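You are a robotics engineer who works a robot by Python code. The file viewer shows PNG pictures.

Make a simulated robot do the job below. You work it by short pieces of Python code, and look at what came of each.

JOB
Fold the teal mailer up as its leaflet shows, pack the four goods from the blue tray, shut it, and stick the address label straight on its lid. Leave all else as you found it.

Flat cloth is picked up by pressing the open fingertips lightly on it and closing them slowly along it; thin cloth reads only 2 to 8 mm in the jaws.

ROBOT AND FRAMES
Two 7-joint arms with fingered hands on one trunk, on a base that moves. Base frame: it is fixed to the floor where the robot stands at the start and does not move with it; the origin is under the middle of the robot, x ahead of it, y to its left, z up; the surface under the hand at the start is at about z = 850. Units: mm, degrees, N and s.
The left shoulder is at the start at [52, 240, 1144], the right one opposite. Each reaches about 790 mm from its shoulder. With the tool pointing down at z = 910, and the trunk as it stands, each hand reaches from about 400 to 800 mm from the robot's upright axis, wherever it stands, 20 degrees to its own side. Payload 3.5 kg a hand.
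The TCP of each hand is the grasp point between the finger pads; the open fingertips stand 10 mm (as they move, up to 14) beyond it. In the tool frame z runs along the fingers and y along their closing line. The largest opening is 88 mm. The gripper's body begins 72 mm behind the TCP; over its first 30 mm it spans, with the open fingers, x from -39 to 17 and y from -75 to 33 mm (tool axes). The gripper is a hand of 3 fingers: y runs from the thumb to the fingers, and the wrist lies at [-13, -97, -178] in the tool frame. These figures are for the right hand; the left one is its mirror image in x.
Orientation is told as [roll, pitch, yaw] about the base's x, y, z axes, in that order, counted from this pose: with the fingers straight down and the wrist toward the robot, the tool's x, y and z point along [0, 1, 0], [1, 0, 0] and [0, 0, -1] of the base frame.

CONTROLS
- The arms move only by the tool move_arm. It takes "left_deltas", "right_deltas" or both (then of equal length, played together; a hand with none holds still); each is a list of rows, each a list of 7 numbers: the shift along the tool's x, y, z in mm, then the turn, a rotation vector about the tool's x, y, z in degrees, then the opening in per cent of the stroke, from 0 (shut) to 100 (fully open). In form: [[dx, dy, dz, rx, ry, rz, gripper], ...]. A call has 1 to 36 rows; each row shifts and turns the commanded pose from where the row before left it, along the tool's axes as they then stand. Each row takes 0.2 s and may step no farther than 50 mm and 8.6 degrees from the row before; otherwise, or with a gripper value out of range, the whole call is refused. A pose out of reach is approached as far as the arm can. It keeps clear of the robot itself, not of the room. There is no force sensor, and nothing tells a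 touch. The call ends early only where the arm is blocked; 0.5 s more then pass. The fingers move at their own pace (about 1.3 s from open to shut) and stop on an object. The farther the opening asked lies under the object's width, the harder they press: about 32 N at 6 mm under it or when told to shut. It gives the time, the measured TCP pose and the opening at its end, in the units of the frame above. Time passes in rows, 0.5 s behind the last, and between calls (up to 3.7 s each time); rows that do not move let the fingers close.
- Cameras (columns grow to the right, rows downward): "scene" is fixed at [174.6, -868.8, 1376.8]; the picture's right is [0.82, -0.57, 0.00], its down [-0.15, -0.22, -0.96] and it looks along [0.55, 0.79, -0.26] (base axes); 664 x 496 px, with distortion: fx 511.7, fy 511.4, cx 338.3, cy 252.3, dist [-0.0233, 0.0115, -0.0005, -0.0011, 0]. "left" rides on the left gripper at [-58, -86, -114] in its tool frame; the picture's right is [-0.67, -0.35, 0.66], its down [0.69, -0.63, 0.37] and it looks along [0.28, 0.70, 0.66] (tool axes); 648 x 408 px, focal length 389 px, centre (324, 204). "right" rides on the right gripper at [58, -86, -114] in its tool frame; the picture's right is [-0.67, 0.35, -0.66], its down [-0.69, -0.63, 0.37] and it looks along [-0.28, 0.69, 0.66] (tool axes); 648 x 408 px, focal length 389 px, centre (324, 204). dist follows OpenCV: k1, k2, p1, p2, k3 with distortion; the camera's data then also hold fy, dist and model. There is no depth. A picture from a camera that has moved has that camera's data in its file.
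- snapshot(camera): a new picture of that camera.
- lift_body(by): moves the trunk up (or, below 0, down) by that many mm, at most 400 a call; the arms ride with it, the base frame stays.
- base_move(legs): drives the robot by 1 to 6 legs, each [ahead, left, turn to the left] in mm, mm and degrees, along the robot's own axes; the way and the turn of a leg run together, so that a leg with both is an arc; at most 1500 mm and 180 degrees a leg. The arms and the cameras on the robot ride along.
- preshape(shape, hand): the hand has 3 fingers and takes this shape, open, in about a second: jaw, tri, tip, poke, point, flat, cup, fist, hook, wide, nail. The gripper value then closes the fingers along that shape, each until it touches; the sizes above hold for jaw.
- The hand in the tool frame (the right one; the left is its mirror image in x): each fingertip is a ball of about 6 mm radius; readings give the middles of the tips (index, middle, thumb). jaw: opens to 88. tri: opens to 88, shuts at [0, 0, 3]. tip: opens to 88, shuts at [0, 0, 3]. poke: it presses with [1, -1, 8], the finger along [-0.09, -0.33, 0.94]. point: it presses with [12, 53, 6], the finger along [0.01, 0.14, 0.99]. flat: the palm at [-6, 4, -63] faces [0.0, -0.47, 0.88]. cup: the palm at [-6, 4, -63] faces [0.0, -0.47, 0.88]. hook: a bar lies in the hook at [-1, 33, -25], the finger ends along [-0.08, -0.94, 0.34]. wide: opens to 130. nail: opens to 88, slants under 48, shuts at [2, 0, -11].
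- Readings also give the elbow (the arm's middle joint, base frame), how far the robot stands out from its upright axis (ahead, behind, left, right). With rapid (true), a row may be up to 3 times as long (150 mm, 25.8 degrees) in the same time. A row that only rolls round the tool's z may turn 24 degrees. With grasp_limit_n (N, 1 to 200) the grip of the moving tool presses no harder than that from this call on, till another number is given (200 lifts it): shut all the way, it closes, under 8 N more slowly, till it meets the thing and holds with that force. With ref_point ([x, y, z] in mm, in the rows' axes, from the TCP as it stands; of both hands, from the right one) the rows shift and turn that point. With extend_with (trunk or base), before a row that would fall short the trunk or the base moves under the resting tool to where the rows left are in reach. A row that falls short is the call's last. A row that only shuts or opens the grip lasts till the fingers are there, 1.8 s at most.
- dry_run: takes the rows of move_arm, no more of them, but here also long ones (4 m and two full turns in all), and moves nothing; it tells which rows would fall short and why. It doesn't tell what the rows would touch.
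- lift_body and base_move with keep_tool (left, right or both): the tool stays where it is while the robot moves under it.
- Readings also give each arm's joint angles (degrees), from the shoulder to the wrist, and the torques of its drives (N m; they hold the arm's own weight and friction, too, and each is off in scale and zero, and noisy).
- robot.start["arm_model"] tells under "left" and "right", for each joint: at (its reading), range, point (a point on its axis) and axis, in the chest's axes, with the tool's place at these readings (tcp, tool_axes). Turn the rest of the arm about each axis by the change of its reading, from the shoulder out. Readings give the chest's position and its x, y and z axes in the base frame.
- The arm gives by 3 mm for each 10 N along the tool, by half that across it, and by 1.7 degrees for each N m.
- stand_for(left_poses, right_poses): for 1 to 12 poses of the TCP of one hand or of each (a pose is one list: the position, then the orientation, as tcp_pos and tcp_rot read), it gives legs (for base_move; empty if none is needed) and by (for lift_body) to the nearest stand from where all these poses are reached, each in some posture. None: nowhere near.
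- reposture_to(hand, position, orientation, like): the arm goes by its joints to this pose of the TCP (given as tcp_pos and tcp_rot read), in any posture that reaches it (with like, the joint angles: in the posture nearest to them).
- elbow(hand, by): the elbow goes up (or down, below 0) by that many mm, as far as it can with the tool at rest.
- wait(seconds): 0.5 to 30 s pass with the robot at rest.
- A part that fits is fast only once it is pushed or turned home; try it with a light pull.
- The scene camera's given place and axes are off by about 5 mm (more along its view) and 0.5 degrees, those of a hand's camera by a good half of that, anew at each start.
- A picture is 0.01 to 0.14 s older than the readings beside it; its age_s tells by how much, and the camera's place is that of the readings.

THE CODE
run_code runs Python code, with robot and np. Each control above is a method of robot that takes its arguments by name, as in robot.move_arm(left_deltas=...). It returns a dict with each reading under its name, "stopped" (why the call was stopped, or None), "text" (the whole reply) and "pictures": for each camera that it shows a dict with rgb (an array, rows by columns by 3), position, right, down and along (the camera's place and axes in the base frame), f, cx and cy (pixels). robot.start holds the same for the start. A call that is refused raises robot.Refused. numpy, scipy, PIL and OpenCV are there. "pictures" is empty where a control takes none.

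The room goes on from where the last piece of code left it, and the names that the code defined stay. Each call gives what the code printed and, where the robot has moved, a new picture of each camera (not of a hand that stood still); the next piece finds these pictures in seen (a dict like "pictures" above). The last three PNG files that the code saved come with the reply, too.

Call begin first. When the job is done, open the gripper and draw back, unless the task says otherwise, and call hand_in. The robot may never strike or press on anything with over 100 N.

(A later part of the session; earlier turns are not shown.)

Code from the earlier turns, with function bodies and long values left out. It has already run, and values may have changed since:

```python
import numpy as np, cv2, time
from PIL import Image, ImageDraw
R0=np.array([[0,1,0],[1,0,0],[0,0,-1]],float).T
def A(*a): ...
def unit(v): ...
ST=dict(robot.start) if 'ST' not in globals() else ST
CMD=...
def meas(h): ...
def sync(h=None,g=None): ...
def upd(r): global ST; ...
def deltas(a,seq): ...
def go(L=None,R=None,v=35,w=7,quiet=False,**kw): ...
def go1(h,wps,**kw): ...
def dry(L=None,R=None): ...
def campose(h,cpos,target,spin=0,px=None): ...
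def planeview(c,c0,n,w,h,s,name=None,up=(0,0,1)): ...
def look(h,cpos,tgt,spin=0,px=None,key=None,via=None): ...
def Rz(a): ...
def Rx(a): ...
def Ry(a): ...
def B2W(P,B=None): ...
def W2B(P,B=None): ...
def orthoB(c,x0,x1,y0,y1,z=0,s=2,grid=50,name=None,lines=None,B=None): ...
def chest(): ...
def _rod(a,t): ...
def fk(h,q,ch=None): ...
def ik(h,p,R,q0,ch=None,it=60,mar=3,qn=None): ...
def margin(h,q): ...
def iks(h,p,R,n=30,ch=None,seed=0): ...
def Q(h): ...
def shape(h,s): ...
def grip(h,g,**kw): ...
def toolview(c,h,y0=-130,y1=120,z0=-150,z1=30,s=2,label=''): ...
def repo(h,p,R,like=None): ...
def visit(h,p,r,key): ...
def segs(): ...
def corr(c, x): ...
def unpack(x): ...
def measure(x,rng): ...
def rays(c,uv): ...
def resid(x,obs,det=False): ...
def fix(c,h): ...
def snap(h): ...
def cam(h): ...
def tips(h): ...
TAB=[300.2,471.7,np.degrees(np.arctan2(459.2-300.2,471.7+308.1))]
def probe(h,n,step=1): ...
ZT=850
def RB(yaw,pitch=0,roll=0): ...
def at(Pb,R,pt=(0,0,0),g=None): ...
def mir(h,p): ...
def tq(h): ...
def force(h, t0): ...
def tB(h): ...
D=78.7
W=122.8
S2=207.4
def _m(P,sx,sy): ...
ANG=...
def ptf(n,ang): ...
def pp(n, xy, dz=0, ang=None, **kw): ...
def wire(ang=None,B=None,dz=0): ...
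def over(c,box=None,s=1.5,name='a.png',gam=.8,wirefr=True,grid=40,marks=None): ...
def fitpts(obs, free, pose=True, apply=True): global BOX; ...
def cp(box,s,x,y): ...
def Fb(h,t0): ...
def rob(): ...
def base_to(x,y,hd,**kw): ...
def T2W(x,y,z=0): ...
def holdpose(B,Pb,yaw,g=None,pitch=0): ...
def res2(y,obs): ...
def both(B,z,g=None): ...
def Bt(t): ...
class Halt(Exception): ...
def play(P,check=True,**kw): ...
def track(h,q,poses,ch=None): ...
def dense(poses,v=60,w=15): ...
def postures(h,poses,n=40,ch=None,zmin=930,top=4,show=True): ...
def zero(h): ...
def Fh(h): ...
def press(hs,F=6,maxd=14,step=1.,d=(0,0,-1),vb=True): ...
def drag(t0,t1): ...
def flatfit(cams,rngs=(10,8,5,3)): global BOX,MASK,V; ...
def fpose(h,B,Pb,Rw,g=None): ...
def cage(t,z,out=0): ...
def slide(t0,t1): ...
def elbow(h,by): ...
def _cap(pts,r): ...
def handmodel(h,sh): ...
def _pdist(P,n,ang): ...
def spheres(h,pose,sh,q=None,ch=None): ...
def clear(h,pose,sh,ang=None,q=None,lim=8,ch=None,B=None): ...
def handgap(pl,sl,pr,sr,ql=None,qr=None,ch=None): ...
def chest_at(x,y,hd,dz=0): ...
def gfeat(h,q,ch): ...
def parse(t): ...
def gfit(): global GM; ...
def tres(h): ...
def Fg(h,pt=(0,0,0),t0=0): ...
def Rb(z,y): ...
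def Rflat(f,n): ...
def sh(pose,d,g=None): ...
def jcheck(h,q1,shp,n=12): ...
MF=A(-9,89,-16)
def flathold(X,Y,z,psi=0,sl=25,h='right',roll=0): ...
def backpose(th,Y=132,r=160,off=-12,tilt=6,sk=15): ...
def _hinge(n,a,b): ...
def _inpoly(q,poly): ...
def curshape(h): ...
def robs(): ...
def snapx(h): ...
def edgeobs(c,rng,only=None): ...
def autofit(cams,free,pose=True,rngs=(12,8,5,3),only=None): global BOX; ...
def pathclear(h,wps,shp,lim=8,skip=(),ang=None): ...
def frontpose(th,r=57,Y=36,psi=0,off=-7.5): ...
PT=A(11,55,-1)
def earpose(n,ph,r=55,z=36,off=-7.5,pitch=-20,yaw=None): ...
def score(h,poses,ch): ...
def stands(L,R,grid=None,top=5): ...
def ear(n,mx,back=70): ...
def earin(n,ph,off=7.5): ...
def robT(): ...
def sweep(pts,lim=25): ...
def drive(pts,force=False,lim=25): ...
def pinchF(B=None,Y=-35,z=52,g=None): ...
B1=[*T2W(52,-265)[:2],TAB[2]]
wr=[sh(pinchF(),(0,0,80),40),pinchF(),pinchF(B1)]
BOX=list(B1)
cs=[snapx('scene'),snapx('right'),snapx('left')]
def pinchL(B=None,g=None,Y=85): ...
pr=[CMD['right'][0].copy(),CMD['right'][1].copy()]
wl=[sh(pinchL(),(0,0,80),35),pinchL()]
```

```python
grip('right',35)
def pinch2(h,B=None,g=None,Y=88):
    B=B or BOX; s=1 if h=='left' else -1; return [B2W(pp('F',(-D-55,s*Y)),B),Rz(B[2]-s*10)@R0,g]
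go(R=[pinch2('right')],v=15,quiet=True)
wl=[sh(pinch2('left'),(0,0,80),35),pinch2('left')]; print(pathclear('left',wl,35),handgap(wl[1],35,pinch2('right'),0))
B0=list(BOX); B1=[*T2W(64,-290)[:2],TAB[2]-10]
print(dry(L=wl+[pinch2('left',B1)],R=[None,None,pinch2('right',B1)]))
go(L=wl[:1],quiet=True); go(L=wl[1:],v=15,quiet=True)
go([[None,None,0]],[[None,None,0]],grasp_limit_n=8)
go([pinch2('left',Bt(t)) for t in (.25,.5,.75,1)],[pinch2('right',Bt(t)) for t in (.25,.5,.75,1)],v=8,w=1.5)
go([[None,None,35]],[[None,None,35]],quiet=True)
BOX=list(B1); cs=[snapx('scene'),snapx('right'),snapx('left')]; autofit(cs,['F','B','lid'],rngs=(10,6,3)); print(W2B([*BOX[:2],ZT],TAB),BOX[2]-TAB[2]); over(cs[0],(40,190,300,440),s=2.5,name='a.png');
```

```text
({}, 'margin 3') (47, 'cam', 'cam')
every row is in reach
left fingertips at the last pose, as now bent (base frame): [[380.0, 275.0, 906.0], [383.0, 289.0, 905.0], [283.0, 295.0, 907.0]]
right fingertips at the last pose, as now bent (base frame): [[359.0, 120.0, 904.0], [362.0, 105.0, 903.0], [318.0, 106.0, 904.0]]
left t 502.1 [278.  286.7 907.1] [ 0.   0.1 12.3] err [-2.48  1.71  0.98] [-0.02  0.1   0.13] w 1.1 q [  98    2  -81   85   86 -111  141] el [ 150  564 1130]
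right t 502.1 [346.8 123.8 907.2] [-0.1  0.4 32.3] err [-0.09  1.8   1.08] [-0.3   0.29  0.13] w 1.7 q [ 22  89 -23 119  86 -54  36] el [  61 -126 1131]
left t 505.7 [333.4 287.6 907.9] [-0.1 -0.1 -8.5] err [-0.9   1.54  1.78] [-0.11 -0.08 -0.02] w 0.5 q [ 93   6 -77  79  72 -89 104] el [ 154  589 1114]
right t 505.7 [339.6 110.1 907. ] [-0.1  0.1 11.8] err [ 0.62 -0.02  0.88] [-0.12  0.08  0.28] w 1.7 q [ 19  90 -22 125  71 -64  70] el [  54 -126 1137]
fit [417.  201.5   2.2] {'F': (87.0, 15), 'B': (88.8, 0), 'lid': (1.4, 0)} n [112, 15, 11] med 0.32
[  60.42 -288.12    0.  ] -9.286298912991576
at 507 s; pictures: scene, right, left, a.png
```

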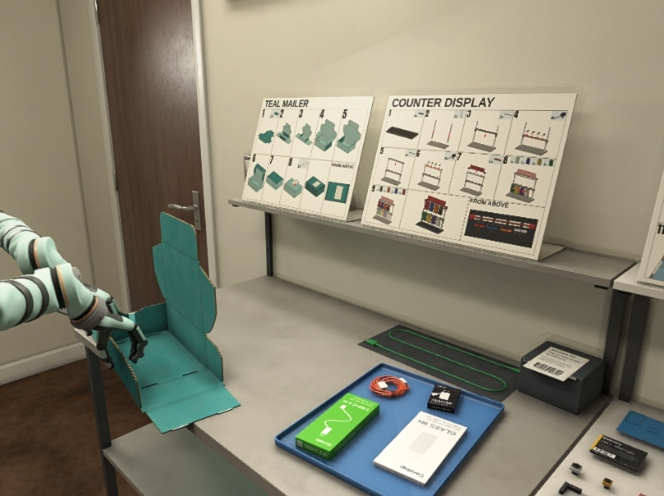

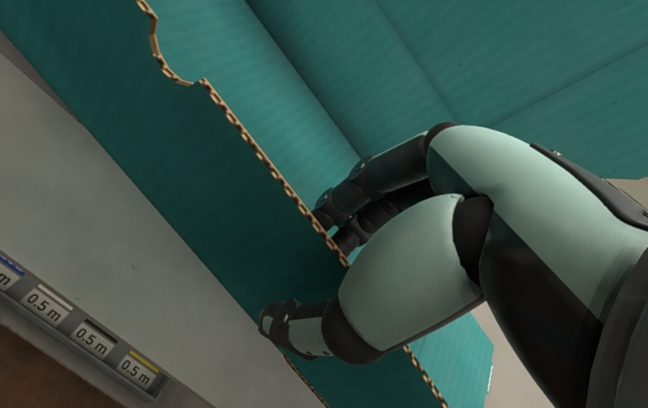

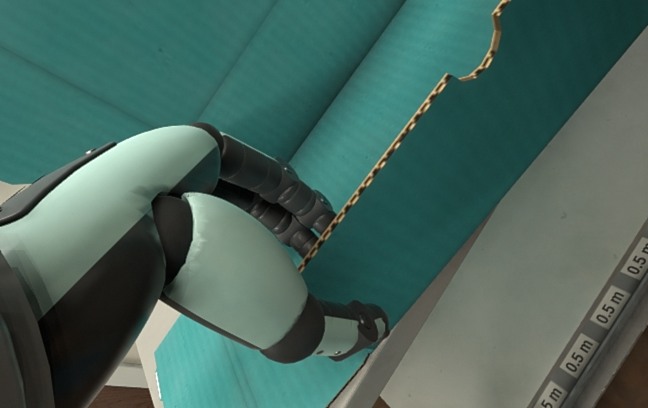

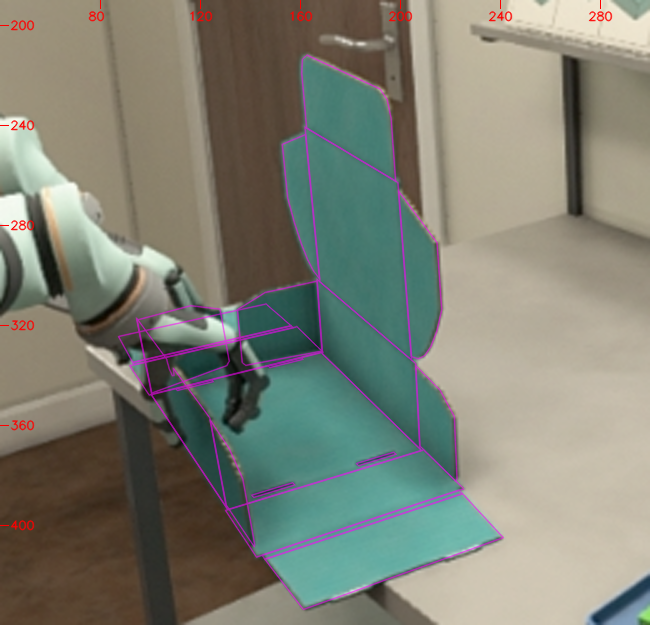

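```python
go([sh(CMD['left'],(0,0,90))],[sh(CMD['right'],(0,0,90))],quiet=True)
def SN(s): return ('L','left') if s>0 else ('R','right')
def liftpose(s,a,b=0,r2=52,X=None,off=-7.5,psi=None,sl=None):
    # flat fingertip on the outer face of the inner wall; a: outer wall angle, b: sum of the two bridge creases
    n,h=SN(s); X=np.interp(a,[0,15,45],[-52,-52,-10]) if X is None else X
    P=pp('i'+n,(X,s*(S2+r2)),off,**{'s'+n:a,'b'+n:b/2,'i'+n:b/2})
    psi=np.interp(a,[0,15,60],[50,55,80]) if psi is None else psi
    return flathold(*P,psi=-s*psi,sl=np.interp(a+b,[0,40,90,150,190],[-3,0,10,30,40]) if sl is None else sl,h=h)
def jawpose(s,pf,pt,X=0):
    # fingers' tip at pf=(Y inward from the side crease, z), thumb's tip at pt
    F=A(X,s*(W-pf[0]),pf[1]); T=A(X,s*(W-pt[0]),pt[1]); y=unit(F-T); z=A(0,0,-1); z=unit(z-y*(z@y)); d=np.linalg.norm(F-T)
    return at((F+T)/2,Rb(z,y),(0,0,2.5),g=float(np.clip((d-12)/.88,0,100)))
ROLL=[((66,92),(-14,76)),((66,80),(-9,70)),((62,62),(-8,57)),((50,44),(-8,43)),((32,36),(-8,36)),((14,35),(-7.4,35))]
holdL=at((0,15,10),RB(5),g=90)
RE=[sh(earpose('feR',0),(0,0,80))]+[earpose(n,p) for n in ('feR','beR') for p in (0,115)]+[liftpose(-1,a,b) for a,b in ((-5,0),(40,0),(90,30))]+[jawpose(-1,(0,140),(-90,125))]+[jawpose(-1,*ROLL[i]) for i in (0,5)]
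g=[(x,y,hd) for x in (-480,-410,-340) for y in range(-900,-399,100) for hd in (0,15,30,45)]
stands([holdL,sh(holdL,(0,0,110))],RE,g);
for a,b in ((-5,0),(0,0),(15,0),(40,0),(90,0),(90,60),(90,100)):
    an=dict(sR=max(a,0),bR=b/2,iR=b/2,feR=88,beR=88); print(a,b,clear('right',liftpose(-1,a,b),'flat',an),[c for c in clear('left',holdL,90,an) if 'base' not in c and 'table' not in c],handgap(holdL,90,liftpose(-1,a,b),'flat'))
for pf,pt in ROLL:
    p=jawpose(-1,pf,pt); d,hh=pf[0]-6.4,79.6-pf[1]; al=np.degrees(np.arctan2(hh,d)+np.arcsin(7.4/np.hypot(d,hh))); b=90+min(al,90)
    an=dict(sR=90,bR=b/2,iR=b/2,feR=90,beR=90); print(round(al),round(p[2]),clear('right',p,p[2],an,lim=4),handgap(holdL,90,p,p[2]))
```

```text
[(12, 26, 12, -480, -700, 30), (9, 44, 9, -410, -700, 15), (9, 31, 9, -410, -800, 30), (8, 52, 8, -480, -600, 15), (7, 49, 7, -340, -800, 30)]
-5 0 [] [] (224, 'cam', 'index')
0 0 ['index-iR 4', 'middle-iR -0'] [] (218, 'cam', 'index')
15 0 ['index-iR 2', 'middle-iR 1'] [] (199, 'cam', 'index')
40 0 ['index-iR 3', 'middle-iR 0'] [] (167, 'cam', 'index')
90 0 ['index-iR 6', 'middle-iR -0'] [] (74, 'cam', 'index')
90 60 ['index-iR 5', 'middle-iR -1'] ['cam-iR -5'] (39, 'cam', 'thumb')
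90 100 ['index-iR 3', 'middle-iR -1'] [] (30, 'cam', 'thumb')
-5 79 ['index-iR -5', 'middle-iR -5'] (46, 'palm', 'middle')
7 72 ['thumb-sR 0', 'thumb-bR 0', 'thumb-iR 4', 'index-iR -4', 'middle-iR -5'] (44, 'palm', 'middle')
25 66 ['thumb-beR 4', 'thumb-sR -4', 'thumb-bR -4', 'thumb-iR 2', 'index-iR -3', 'middle-iR -3'] (43, 'palm', 'middle')
47 52 ['thumb-feR 3', 'thumb-beR 2', 'thumb-sR -3', 'thumb-bR -3', 'thumb-iR 3', 'index-iR -2', 'middle-iR -2'] (51, 'palm', 'middle')
68 32 ['thumb-feR 4', 'thumb-beR 3', 'thumb-sR -2', 'thumb-bR 2', 'index-iR -1', 'middle-iR -1'] (58, 'cam', 'palm')
90 11 ['thumb-beR 4', 'thumb-sR -1', 'index-feR 2', 'index-iR -1', 'middle-beR 2', 'middle-iR -1'] (62, 'cam', 'palm')
at 508 s; pictures: scene, right, left
```

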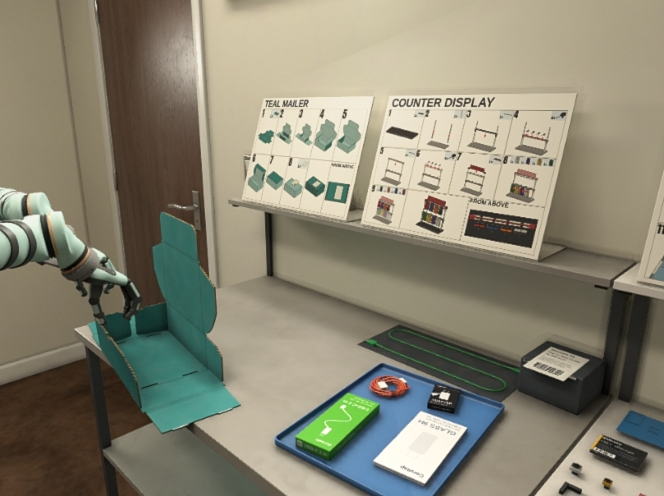

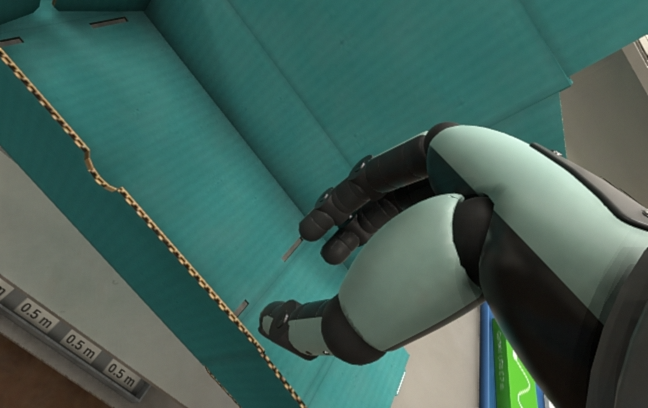

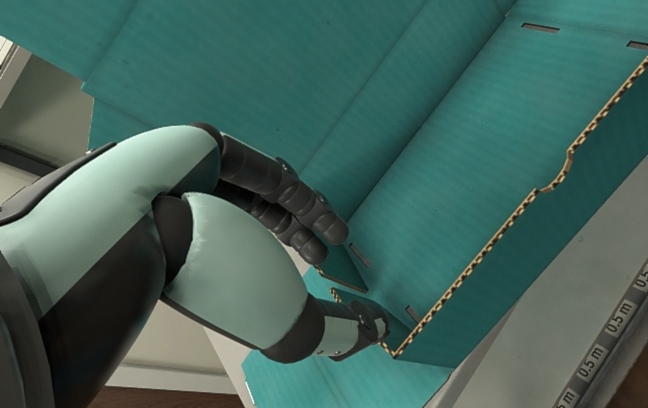

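```python
drive([(-470,-700,0),(-470,-700,27)]); shape('right','point')
cs=[snapx('scene'),snapx('right'),snapx('left')]; autofit(cs,['F','B','lid','feL','beL'],rngs=(8,5,3))
holdL=at((5,35,10),RB(0),g=90); wl=[sh(holdL,(-10,0,130),90),sh(holdL,(0,0,6))]
print(pathclear('left',wl,90),dry(L=wl)); print(Q('left'),Q('right'))
wr=[sh(earpose('feR',-15),(0,-20,90)),earpose('feR',-15)]
print(pathclear('right',wr,'point'),dry(R=wr+[earpose('feR',p) for p in (45,90,115)]+[earpose('beR',p) for p in (0,115)]))
postures('right',wr+[earpose('feR',p) for p in (45,90,115)]+[earpose('beR',p) for p in (0,115)],top=2);
```

```text
robot (table) [-468.23 -701.19   27.18] [530.0, 257.0, 307.0, 606.0]
fit [417.2 199.2   2.1] {'F': (86.4, 12), 'B': (89.1, 0), 'lid': (1.2, 0), 'feL': (80.5, 9), 'beL': (78.4, 11)} n [71, 0, 9] med 0.06
({'middle-wR': (5.0, 0.32), 'thumb-base': (6.0, 0.95), 'index-base': (5.0, 0.95), 'index-table': (8.0, 0.95), 'middle-base': (4.0, 0.95), 'middle-table': (7.0, 0.95)}, 'margin 33') every row is in reach
left fingertips at the last pose, as now bent (base frame): [[442.0, 230.0, 861.0], [442.0, 244.0, 861.0], [399.0, 233.0, 861.0]]
[101.5   9.3 -70.3  80.6  84.1 -96.9 103.2] [ 23.1 101.9 -13.6 126.7  90.4 -66.5  67.8]
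({}, 'margin 3') right hand would fall short: row 1, 2, 3, 4, 5, 6, 7 (row 1: the arm would meet the other arm; short by 208.0 mm and 22.0 degrees; the last pose is in reach with the trunk moved by 50.0 mm; with extend_with the robot looks for a place from which the rows are in reach)
right fingertips at the last pose, as now bent (base frame): [[445.0, 94.0, 888.0], [460.0, 22.0, 907.0], [439.0, 63.0, 900.0]]
right -1 [  40.   24.  -38.  134.   48. -104.   67.] m 10 [ 376. -405.  917.] -> [ 67.  42. -67.  88.  58. -32.  33.] [ 465. -391. 1047.]
right -2 [  39.   23.  -37.  134.   48. -104.   65.] m 10 [ 368. -404.  911.] -> [ 65.  41. -65.  88.  59. -34.  31.] [ 462. -392. 1040.]
at 516 s; pictures: scene, right, left
```

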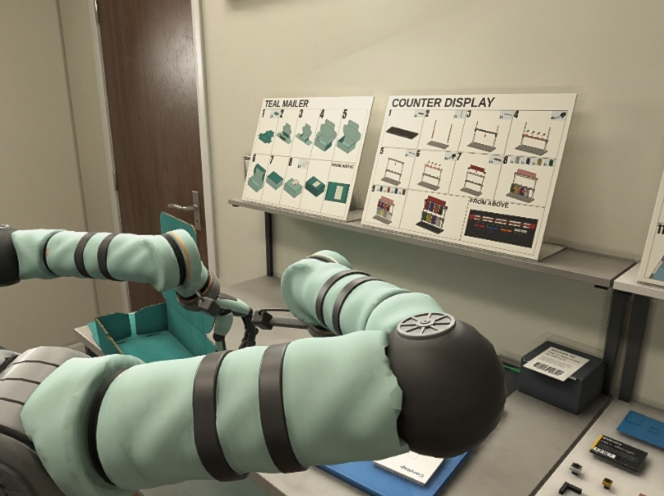

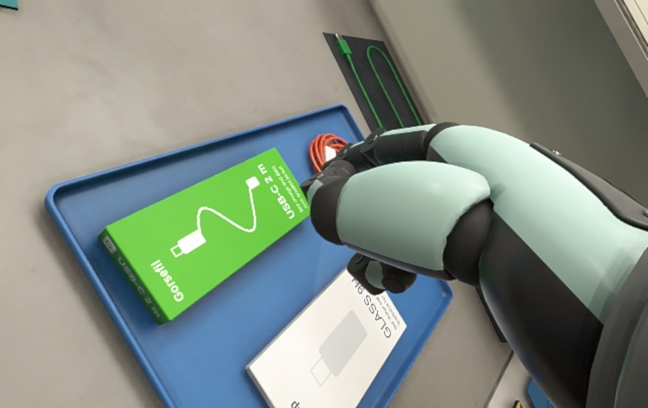

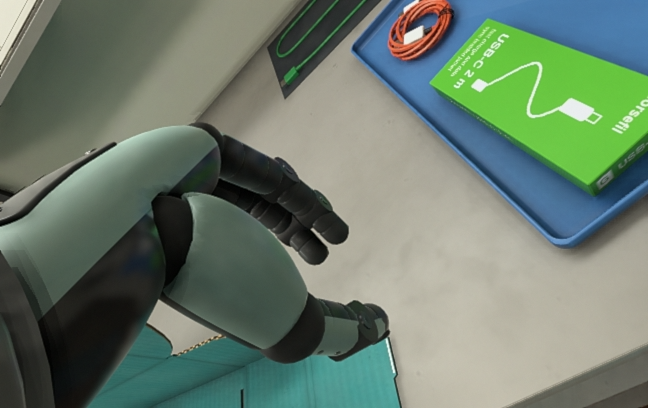

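```python
GV=[cam('right'),cam('left')]
wl=[sh(holdL,(-50,-150,130),90),sh(holdL,(-20,0,120)),sh(holdL,(0,0,6))]; print(pathclear('left',wl,90))
go(L=wl[:2],quiet=True); cs=[snapx('scene'),snapx('left')]; autofit(cs,['F','B','lid'],rngs=(8,5,3))
holdL=at((5,35,10),RB(0),g=90); go(L=[sh(holdL,(0,0,6))],v=20); press('left',12,step=1.5)
elbow('right',-200)
print(pathclear('right',wr,'point'),dry(R=wr+[earpose('feR',p) for p in (45,90,115)]+[earpose('beR',p) for p in (0,115)]))
```

```text
({'thumb-base': (6.0, 0.96), 'index-base': (5.0, 0.96), 'index-table': (8.0, 0.96), 'middle-base': (4.0, 0.96), 'middle-table': (7.0, 0.96)}, 'margin 33')
fit [417.2 200.4   2.2] {'F': (86.5, 12), 'B': (89.3, 0), 'lid': (0.8, 0)} n [94, 6] med 0.05
left t 521.1 [420.  233.5 863.4] [ 0.  -0.1  2.2] err [-0.78 -2.07 -2.6 ] [ 0.   -0.1  -0.04] w 79.4 q [ 72  35 -53  54  92 -60   5] el [  42  165 1064]
press left F [-2.26 -0.35 12.28] cmd [ 5. 35.  7.] tips [[49.8, 30.0, 10.2], [51.4, 44.3, 10.1], [-41.8, 34.6, 10.0]] 
right t 525.9 [ 550.5 -311.6  998.2] [ 0.3  0.  39.2] err [-1.6 -3.2  1.8] [0.31 0.25 0.1 ] w 80.6 q [  22   58   13  126   97 -121   70] el [ 404 -595 1001]
({}, 'margin 4') every row is in reach
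right fingertips at the last pose, as now bent (base frame): [[445.0, 95.0, 887.0], [460.0, 22.0, 913.0], [440.0, 62.0, 899.0]]
at 526 s; pictures: scene, right, left
```

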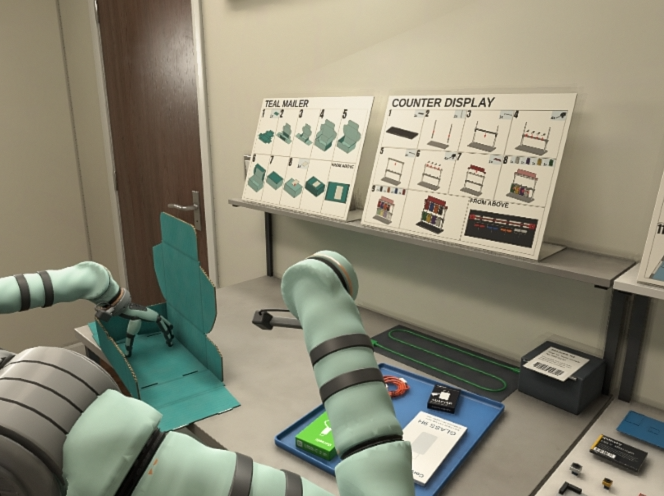

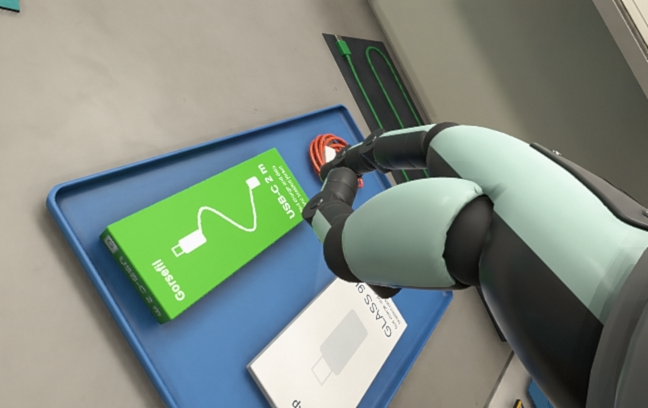

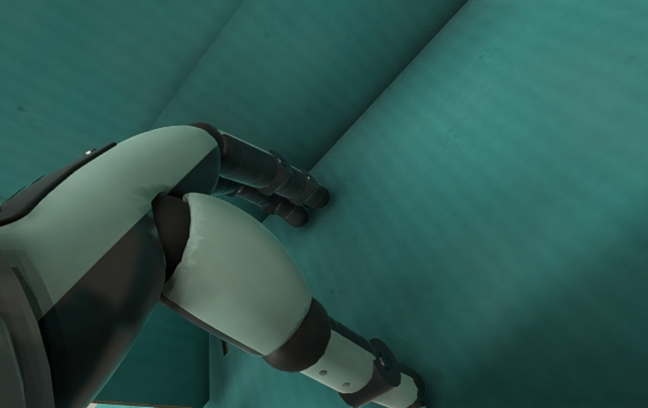

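```python
_clear0=clear
def clear(h,pose,sh_,ang=None,q=None,lim=8,ch=None,B=None):
    out=_clear0(h,pose,sh_,ang,q,lim,ch,B)
    for k,S in spheres(h,pose,sh_,q,ch).items():
        T=W2B(S[:,:3],TAB)
        for nm,lo,hi in OBST:
            d=(np.linalg.norm(np.maximum(0,np.maximum(A(*lo)-T[:,:3],T[:,:3]-A(*hi))),axis=1)-S[:,3]).min()
            if d<lim+5: out.append(f'{k}-{nm} {d:.0f}')
    return out
OBST=[('tray',(55,-1000,0),(440,-670,38)),('printer',(490,-1050,0),(640,-880,100))]
print(pathclear('right',wr,'point'))
go(R=wr[:1]); go(R=wr[1:],v=20); print(ST['right_fingertips'],clear('right',meas('right'),'point',q=Q('right'),lim=25))
cs=ear('feR',113,back=65)
wr=[sh(CMD['right'],(0,-45,0)),sh(earpose('beR',-15),(-10,-55,30)),earpose('beR',-15)]
print(pathclear('right',wr,'point')); go(R=wr,v=20); print(clear('right',meas('right'),'point',q=Q('right'),lim=25))
cs=ear('beR',113,back=65)
wr=[sh(CMD['right'],(0,-40,0)),at((25,-200,125),RB(90,10),PT)]
print(pathclear('right',wr,'point')); go(R=wr)
ANG['feR']=ANG['beR']=82; cs=[snapx('scene'),snapx('right'),snapx('left')]; autofit(cs,['feR','beR','F','B','lid','sR'],rngs=(10,6,3)); over(cs[1],name='a.png',s=1.2);
```

```text
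({}, 'margin 4')
right t 529.1 [314.6 -48.  958.6] [  0.1 -19.8  72.3] err [-2.2  -0.69  2.36] [-0.16  0.15  0.19] w 80.6 q [  39   23  -36  135   49 -106   66] el [ 367 -398  915]
right t 530.5 [312.1 -29.7 866.1] [  0.  -19.8  72.3] err [-3.95 -2.37 -0.14] [-0.19  0.06  0.15] w 80.6 q [ 32  24 -45 124  30 -82  57] el [ 344 -437  889]
[[11.3, 53.3, -0.7], [-8.2, -5.7, -49.4], [14.0, 26.5, -21.7]] ['index-feR 19']
[-1.37 -1.09 13.5 ] [-0.09 -1.97  0.51]
fit [416.6 201.1   2.3] {'feR': (95.3, 7), 'F': (88.8, 9), 'B': (89.1, 0), 'lid': (0.8, 0)} n [68, 34, 0] med 0.33
fit [418.5 200.2   2.3] {'feR': (38.3, 5), 'F': (87.1, 12), 'B': (89.9, 0), 'lid': (0.2, 0)} n [77, 38, 1] med 0.19
({'index-feR': (-7.0, 0.0)}, 'margin 24')
right t 542.4 [557.1  -7.8 866.8] [  0.  -19.9 117.3] err [-1.76 -0.99 -0.8 ] [-0.09 -0.05 -0.01] w 80.6 q [ 66  33 -40  42 135 -78 -56] el [ 446 -351 1038]
['thumb-beR 24', 'index-beR 13']
[-1.58 -0.37 13.26] [ 0.08 -0.33 -0.4 ]
fit [418.1 201.3   2.3] {'beR': (107.8, 5), 'F': (87.5, 9), 'B': (91.4, 0), 'lid': (0.6, 0)} n [72, 24, 0] med 0.24
fit [418.6 200.5   2.2] {'beR': (76.3, 12), 'F': (87.0, 9), 'B': (91.3, 0), 'lid': (-0.5, 0)} n [81, 35, 0] med 0.33
({}, 'margin 47')
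right t 556.1 [462.6 -55.2 983.5] [-0.2 10.2 91.9] err [-1.97 -3.01 -0.07] [-0.19 -0.2  -0.31] w 80.5 q [ 89  56 -70  95 111 -75  27] el [ 483 -406 1175]
fit [417.8 200.5   2.2] {'feR': (70.0, 7), 'beR': (77.9, 5), 'F': (90.3, 0), 'B': (90.4, 0), 'lid': (0.4, 0), 'sR': (-0.3, 7)} n [60, 45, 0] med 0.30
at 556 s; pictures: scene, right, left, a.png
```

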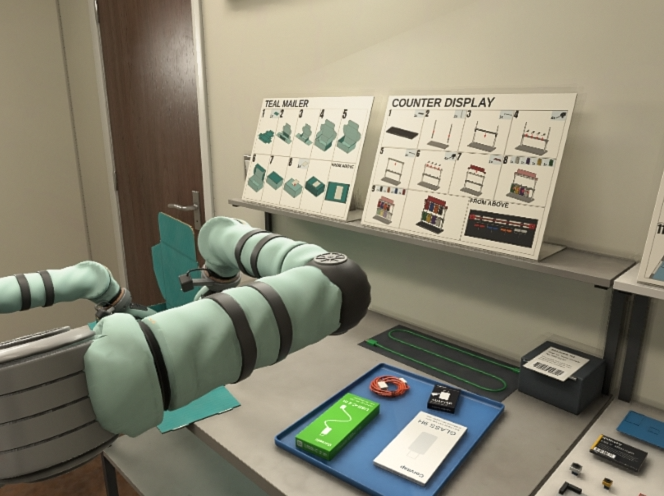

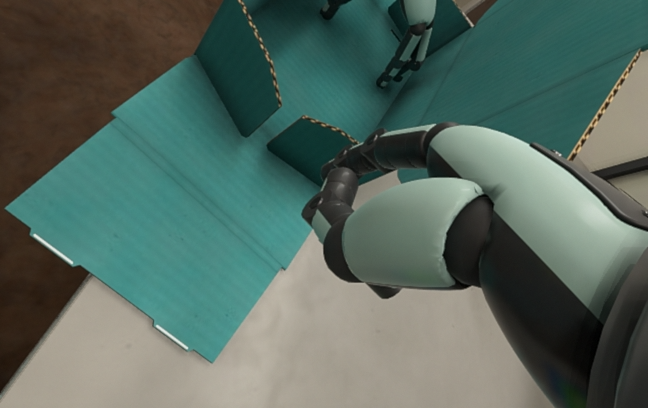

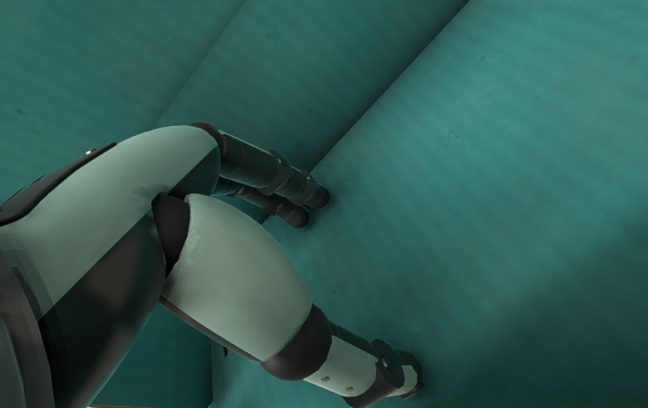

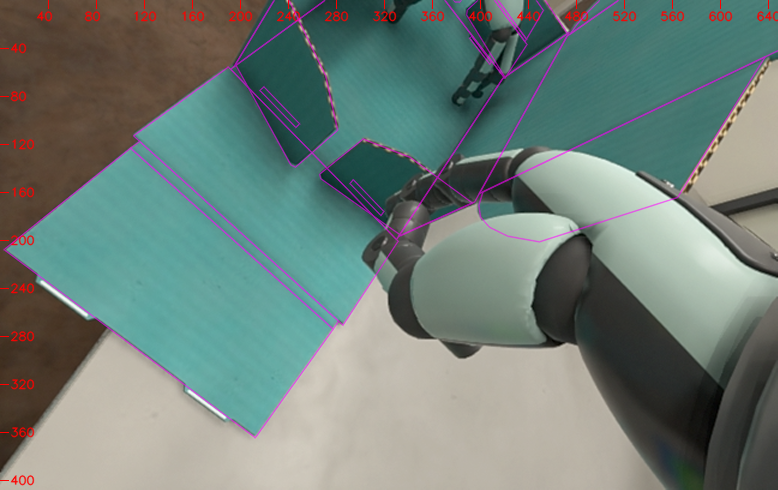

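```python
ANG['F']=87; sync('right')
wr=[earpose('feR',60,off=-30),earpose('feR',60)]; print(pathclear('right',wr,'point')); go(R=wr,v=20,quiet=True)
go(R=[earpose('feR',p) for p in (75,90,105,121,100,75)]+[earpose('feR',70,off=-30)],v=8,quiet=True)
go(R=[earpose('beR',70,off=-30)]+[earpose('beR',p) for p in (75,90,105,117,100,75)]+[earpose('beR',70,off=-30)],v=8,quiet=True)
wr=[sh(CMD['right'],(0,-30,0)),at((25,-200,125),RB(90,10),PT)]; go(R=wr)
ANG['feR']=ANG['beR']=81; cs=[snapx('scene'),snapx('right'),snapx('left')]; autofit(cs,['feR','beR','B','lid'],rngs=(10,6,3))
shape('right','flat')
l0=liftpose(-1,-7); wr=[sh(l0,(-40,-40,120)),sh(l0,(-50,-45,0)),l0]
print(pathclear('right',wr,'flat'),dry(R=wr+[liftpose(-1,a,b) for a,b in ((15,0),(40,0),(90,0),(90,60))]))
postures('right',wr+[liftpose(-1,a,b) for a,b in ((15,0),(40,0),(90,0),(90,60))],top=2,zmin=860);
```

```text
({}, 'margin 29')
right t 574.6 [466.  -51.  982.6] [ 0.4  9.5 92.4] err [ 2.51  1.26 -0.97] [0.48 0.41 0.15] w 80.5 q [105  57 -94  94 120 -57  17] el [ 475 -397 1241]
fit [417.7 201.5   2.1] {'feR': (75.3, 9), 'beR': (79.6, 10), 'B': (89.4, 0), 'lid': (-0.0, 0)} n [61, 46, 1] med 0.32
({}, 'no track') every row is in reach
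right fingertips at the last pose, as now bent (base frame): [[392.0, 115.0, 969.0], [411.0, 123.0, 969.0], [363.0, 86.0, 988.0]]
right 0 [-13.  14. -42. 140. -26. -53.  47.] m 4 [ 133. -562.  858.] -> [ 68.  34. -50. 100.  71. -78.  50.] [ 449. -353. 1041.]
right 0 [ 21.  39. -69. 141. -19. -92.  97.] m 3 [ 338. -535.  898.] -> [101.  45. -96. 100.  70. -41.  66.] [ 464. -338. 1205.]
at 579 s; pictures: scene, right
```

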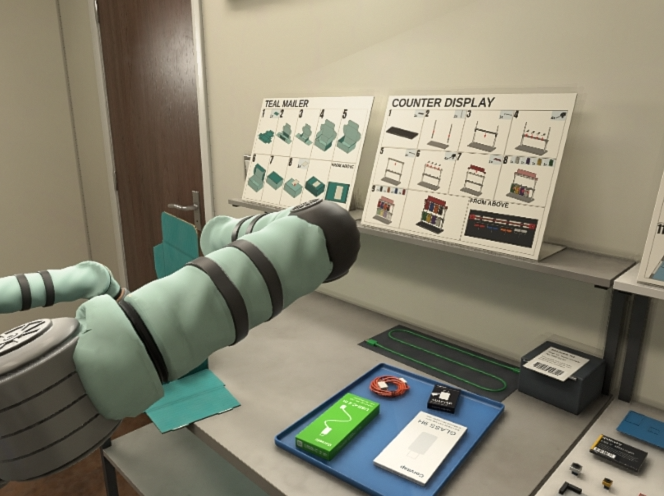

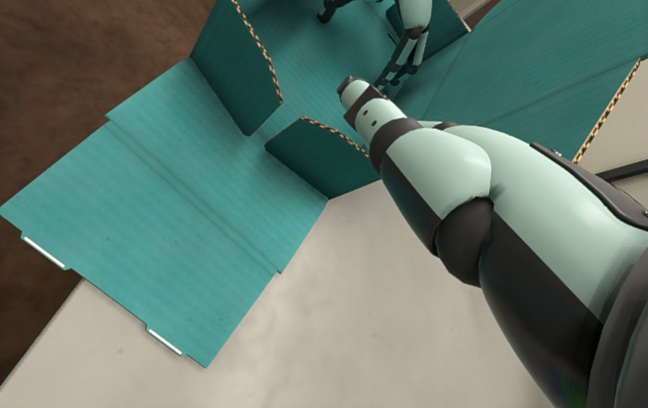

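```python
elbow('right',-200); sync('right')
l0=liftpose(-1,-7); wr=[sh(l0,(10,-42,70)),sh(l0,(0,-42,0)),l0]
print(pathclear('right',wr,'flat'),dry(R=wr+[liftpose(-1,a,b) for a,b in ((15,0),(40,0),(90,0),(90,60))]))
go(R=wr[:1]); go(R=wr[1:],v=15); print(tB('right'),clear('right',meas('right'),'flat',q=Q('right'),lim=20))
go(R=[liftpose(-1,a) for a in (0,8,15,25,35,45)],v=10); print(Fh('left'),Fg('right',MF))
ANG['sR']=44; cs=[snapx('scene'),snapx('right'),snapx('left')]; autofit(cs,['sR','iR','B'],rngs=(10,6,3))
```

```text
right t 582.6 [466.7 -51.6 984. ] [ 0.4  9.4 92.4] err [3.21 0.66 0.43] [0.58 0.42 0.15] w 0.0 q [  65   37  -29   93  103 -113   36] el [ 455 -374 1047]
({'index-iR': (4.0, 0.73)}, 'margin 10') every row is in reach
right fingertips at the last pose, as now bent (base frame): [[389.0, 114.0, 966.0], [408.0, 123.0, 967.0], [360.0, 86.0, 986.0]]
right t 585.0 [ 342.1 -141.9  829.7] [ -0.4 -39.3  52.7] err [-2.08 -2.23  1.72] [-0.64  0.1   0.3 ] w 0.0 q [ -9  20 -35 131 -24 -44  53] el [ 172 -574  861]
right t 587.3 [ 331.4 -101.6  759.5] [ -0.5 -39.8  52.7] err [-1.22 -3.53  1.52] [-0.29 -0.26  0.23] w 0.0 q [-10   8 -34 112 -44 -28  57] el [ 134 -530  848]
[[ -73.74 -256.44  -27.94]
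 [ -53.04 -260.25  -20.66]
 [-116.75 -269.05  -28.91]] ['index-iR 18', 'middle-iR 14']
right t 590.8 [388.9 -82.6 878.1] [  0.  -35.8  74. ] err [-1.06 -1.41  0.53] [-0.07  0.02  0.19] w 0.0 q [ 20  42 -36 126  18 -44  47] el [ 356 -545  915]
[-0.32  0.41 13.17] [-0.4  -0.22 -0.88]
fit [418.  199.4   2.4] {'sR': (43.6, 16), 'iR': (8.7, 24), 'B': (86.4, 0)} n [104, 40, 2] med 0.35
at 591 s; pictures: scene, right
```

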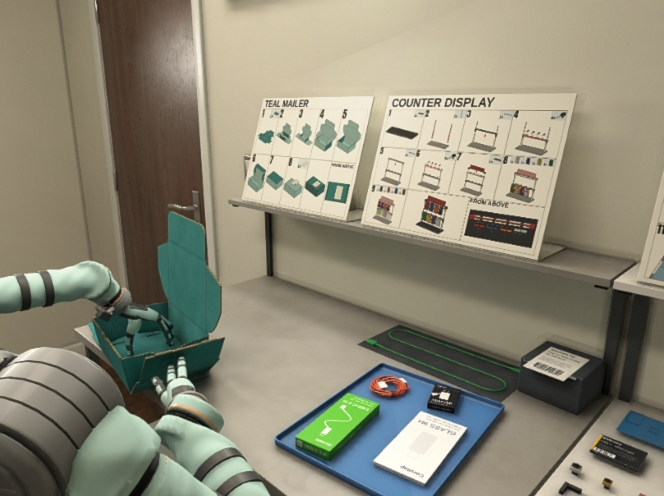

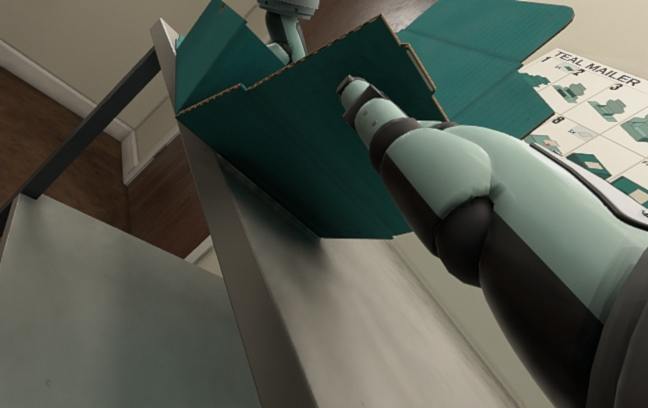

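```python
ANG['F']=75; autofit(cs,['F','feR','beR','B','lid'],rngs=(12,8,5,3)); over(cs[0],(70,200,250,410),s=4,name='a.png'); over(cs[1],name='b.png',s=1.2);
```

```text
fit [418.4 200.1   2.4] {'F': (80.5, 16), 'feR': (83.9, 7), 'beR': (32.9, 2), 'B': (86.6, 0), 'lid': (-0.3, 0)} n [108, 39, 2] med 0.33
at 591 s; pictures: a.png, b.png
```

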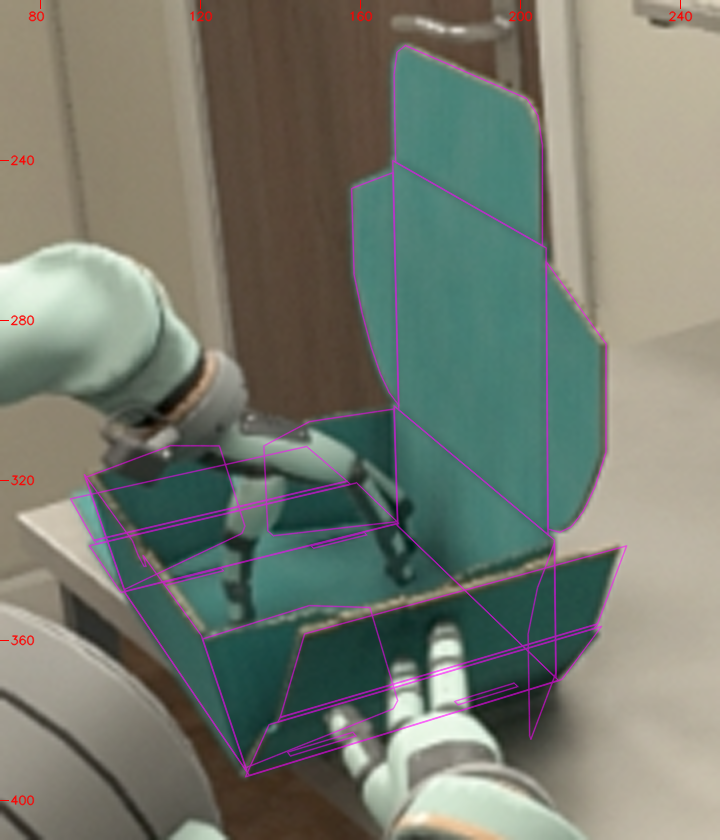

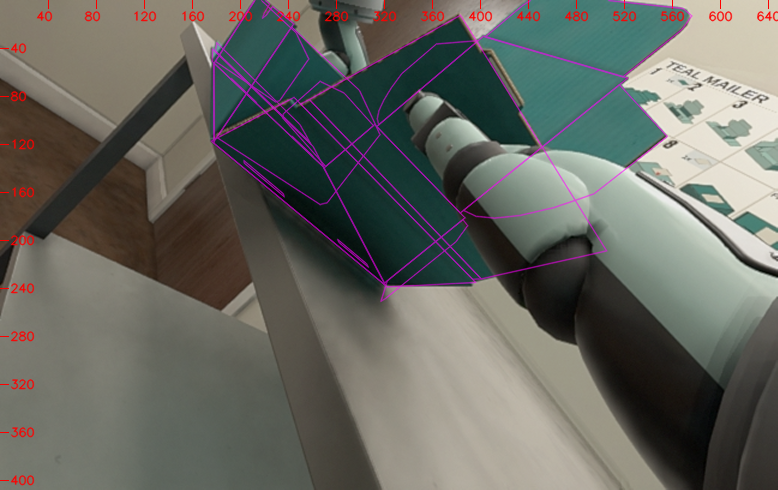

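```python
ANG['beR']=86; ANG['iR']=0
def show2(cs,box=(70,200,250,410),s=3,k=1,wf=True):
    a=over(cs[0],box,s=s,name=None,wirefr=wf); b=over(cs[k],s=a.shape[0]/408,name=None,wirefr=wf); b=b[:a.shape[0]]
    Image.fromarray(np.hstack([a[:b.shape[0]],b])).save('a.png')
def S3_(): return [snapx('scene'),snapx('right'),snapx('left')]
go(R=[liftpose(-1,a,b) for a,b in ((60,5),(75,8),(90,12),(90,30),(90,50),(90,70),(90,90))],v=9); print(Fh('left'),Fg('right',MF))
ANG.update(sR=89,bR=45,iR=45,feR=90,beR=90); cs=S3_(); autofit(cs,['F','B','iR','sR'],rngs=(10,6,3)); show2(cs)
```

```text
right t 598.4 [388.5  46.6 927.2] [-0.2  0.8 82.3] err [-2.13  0.38  0.59] [-0.19 -0.18 -0.14] w 0.0 q [ 73  32 -55  92  78 -81  50] el [ 448 -329 1060]
[-0.91 -1.06 13.6 ] [-0.01 -1.54  1.8 ]
fit [418.4 199.5   2.3] {'F': (81.0, 6), 'B': (85.3, 0), 'iR': (38.8, 7), 'sR': (92.7, 10)} n [51, 30, 2] med 0.26
at 599 s; pictures: scene, right, a.png
```

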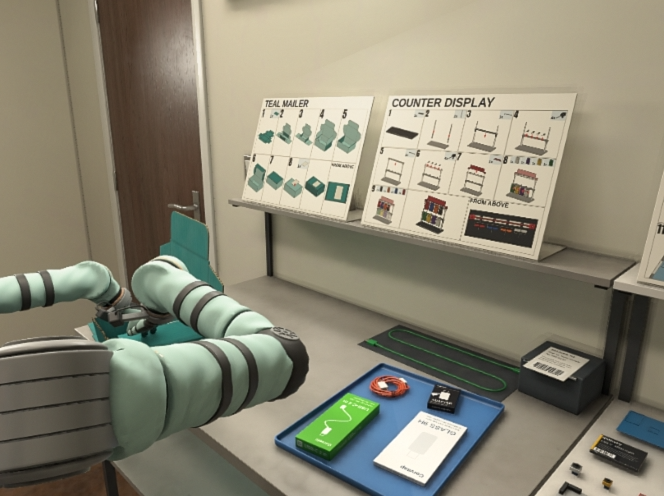

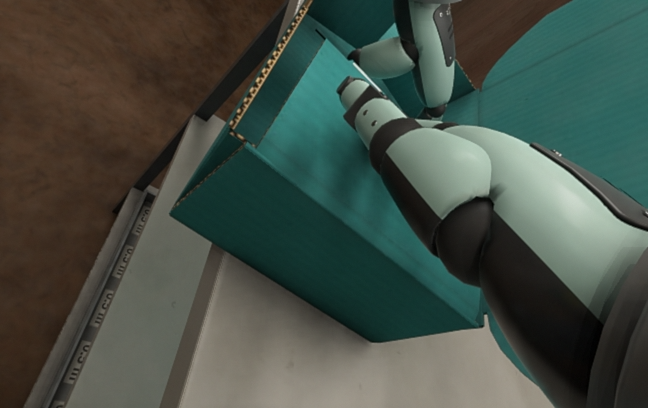

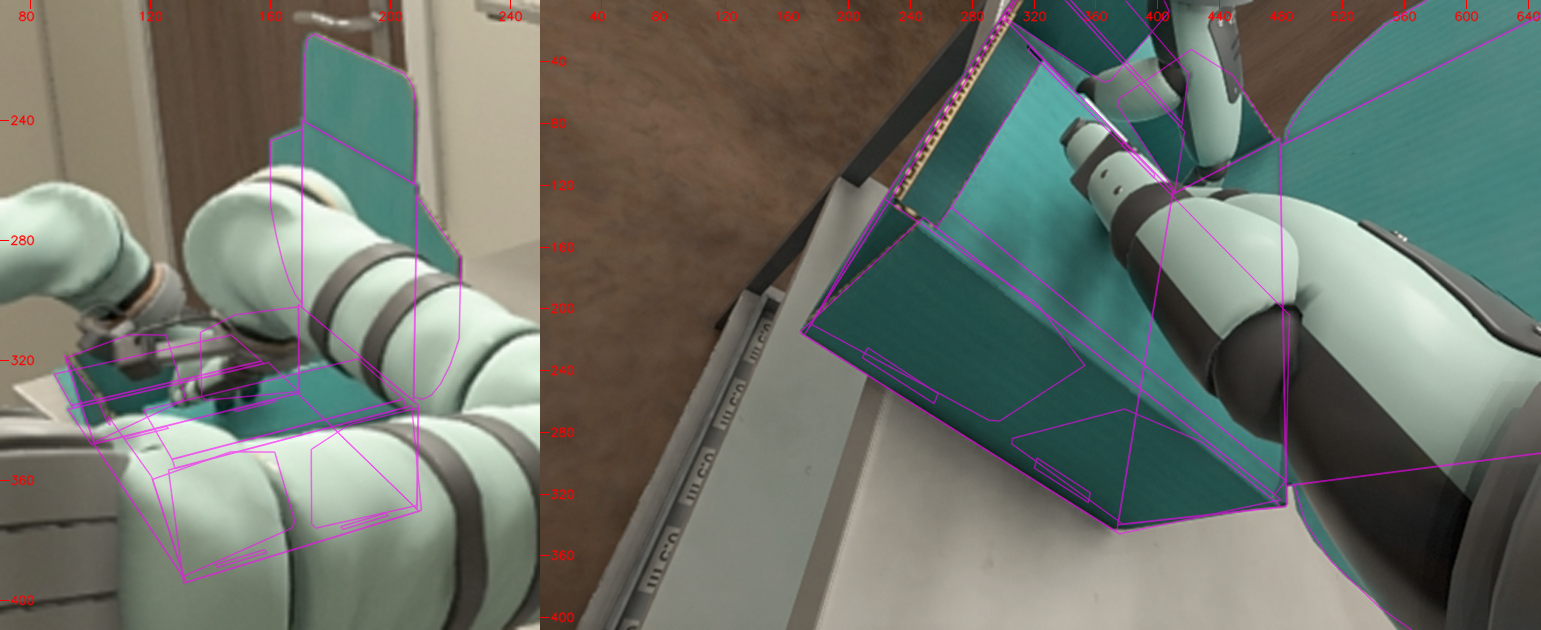

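```python
go(R=[liftpose(-1,90,110,sl=42)],v=6,quiet=True); print(Fg('right',MF))
go(R=[liftpose(-1,a,b) for a,b in ((90,80),(80,55),(65,35),(50,20))],v=12,quiet=True)
wr=[sh(CMD['right'],(0,-25,0)),at((10,-260,150),RB(90,0),(0,50,2))]; 
go(R=wr[:1],quiet=True)
ANG.update(sR=60,bR=25,iR=25); cs=S3_(); show2(cs)
```

```text
[-0.31 -2.05  2.96]
at 607 s; pictures: scene, right, a.png
```

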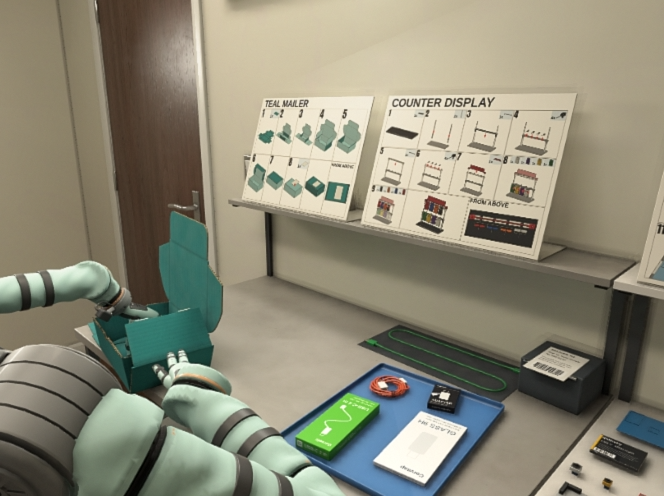

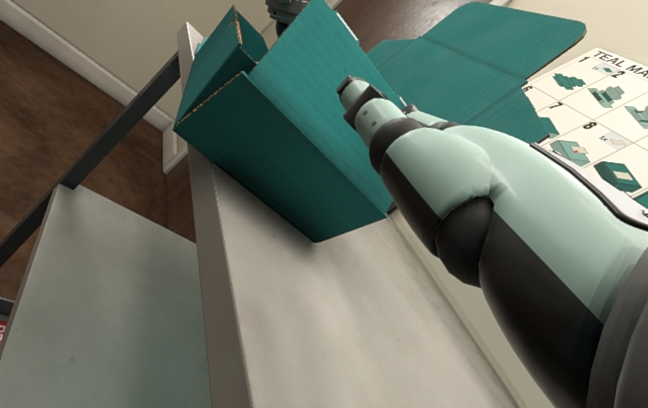

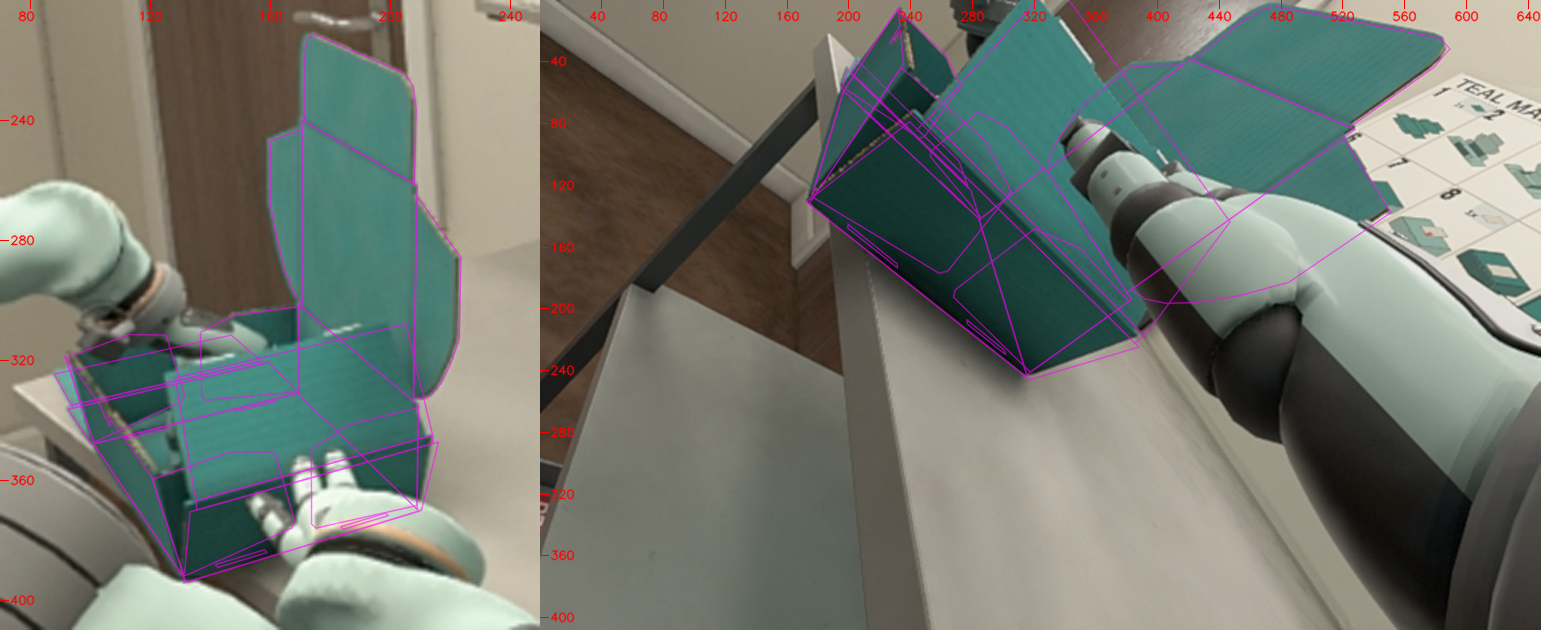

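```python
ANG.update(sR=66,bR=25,iR=25); autofit(cs,['sR','iR','F','B'],rngs=(8,5,3))
def pushpose(s,a,b,r2=55,off=-7.5,tilt=15,X=0):
    n,h=SN(s); P=pp('i'+n,(0,s*(S2+r2)),off,**{'s'+n:a,'b'+n:b/2,'i'+n:b/2}); pf=A(W-s*P[1],P[2])
    return jawpose(s,pf,pf-97*A(np.cos(np.radians(tilt)),np.sin(np.radians(tilt))),X)
a0,b0=ANG['sR'],ANG['bR']+ANG['iR']
go(R=[sh(CMD['right'],(0,-20,50))],quiet=True); shape('right','jaw'); sync('right')
wr=[pushpose(-1,a0,b0,off=-45),pushpose(-1,a0,b0,off=-12)]
seq=[pushpose(-1,a,b) for a,b in ((a0,b0),(80,b0+8),(90,b0+18),(90,85))]+[jawpose(-1,*r) for r in ROLL]
print(pathclear('right',wr,100),dry(R=wr+seq),[handgap(meas('left'),90,p,p[2]) for p in seq])
```

```text
fit [417.6 200.6   2.4] {'sR': (64.9, 14), 'iR': (36.1, 25), 'F': (83.7, 22), 'B': (85.4, 0)} n [94, 68, 2] med 0.32
({'index-iR': (4.0, 0.88), 'middle-iR': (3.0, 0.88)}, 'margin 7') every row is in reach
right fingertips at the last pose, as now bent (base frame): [[415.0, 130.0, 886.0], [429.0, 131.0, 884.0], [424.0, 31.0, 887.0]] [(108, 'cam', 'index'), (82, 'cam', 'index'), (71, 'cam', 'index'), (71, 'cam', 'index'), (64, 'palm', 'middle'), (62, 'palm', 'middle'), (62, 'palm', 'middle'), (68, 'cam', 'palm'), (74, 'cam', 'palm'), (79, 'cam', 'palm')]
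at 611 s; pictures: scene, right
```

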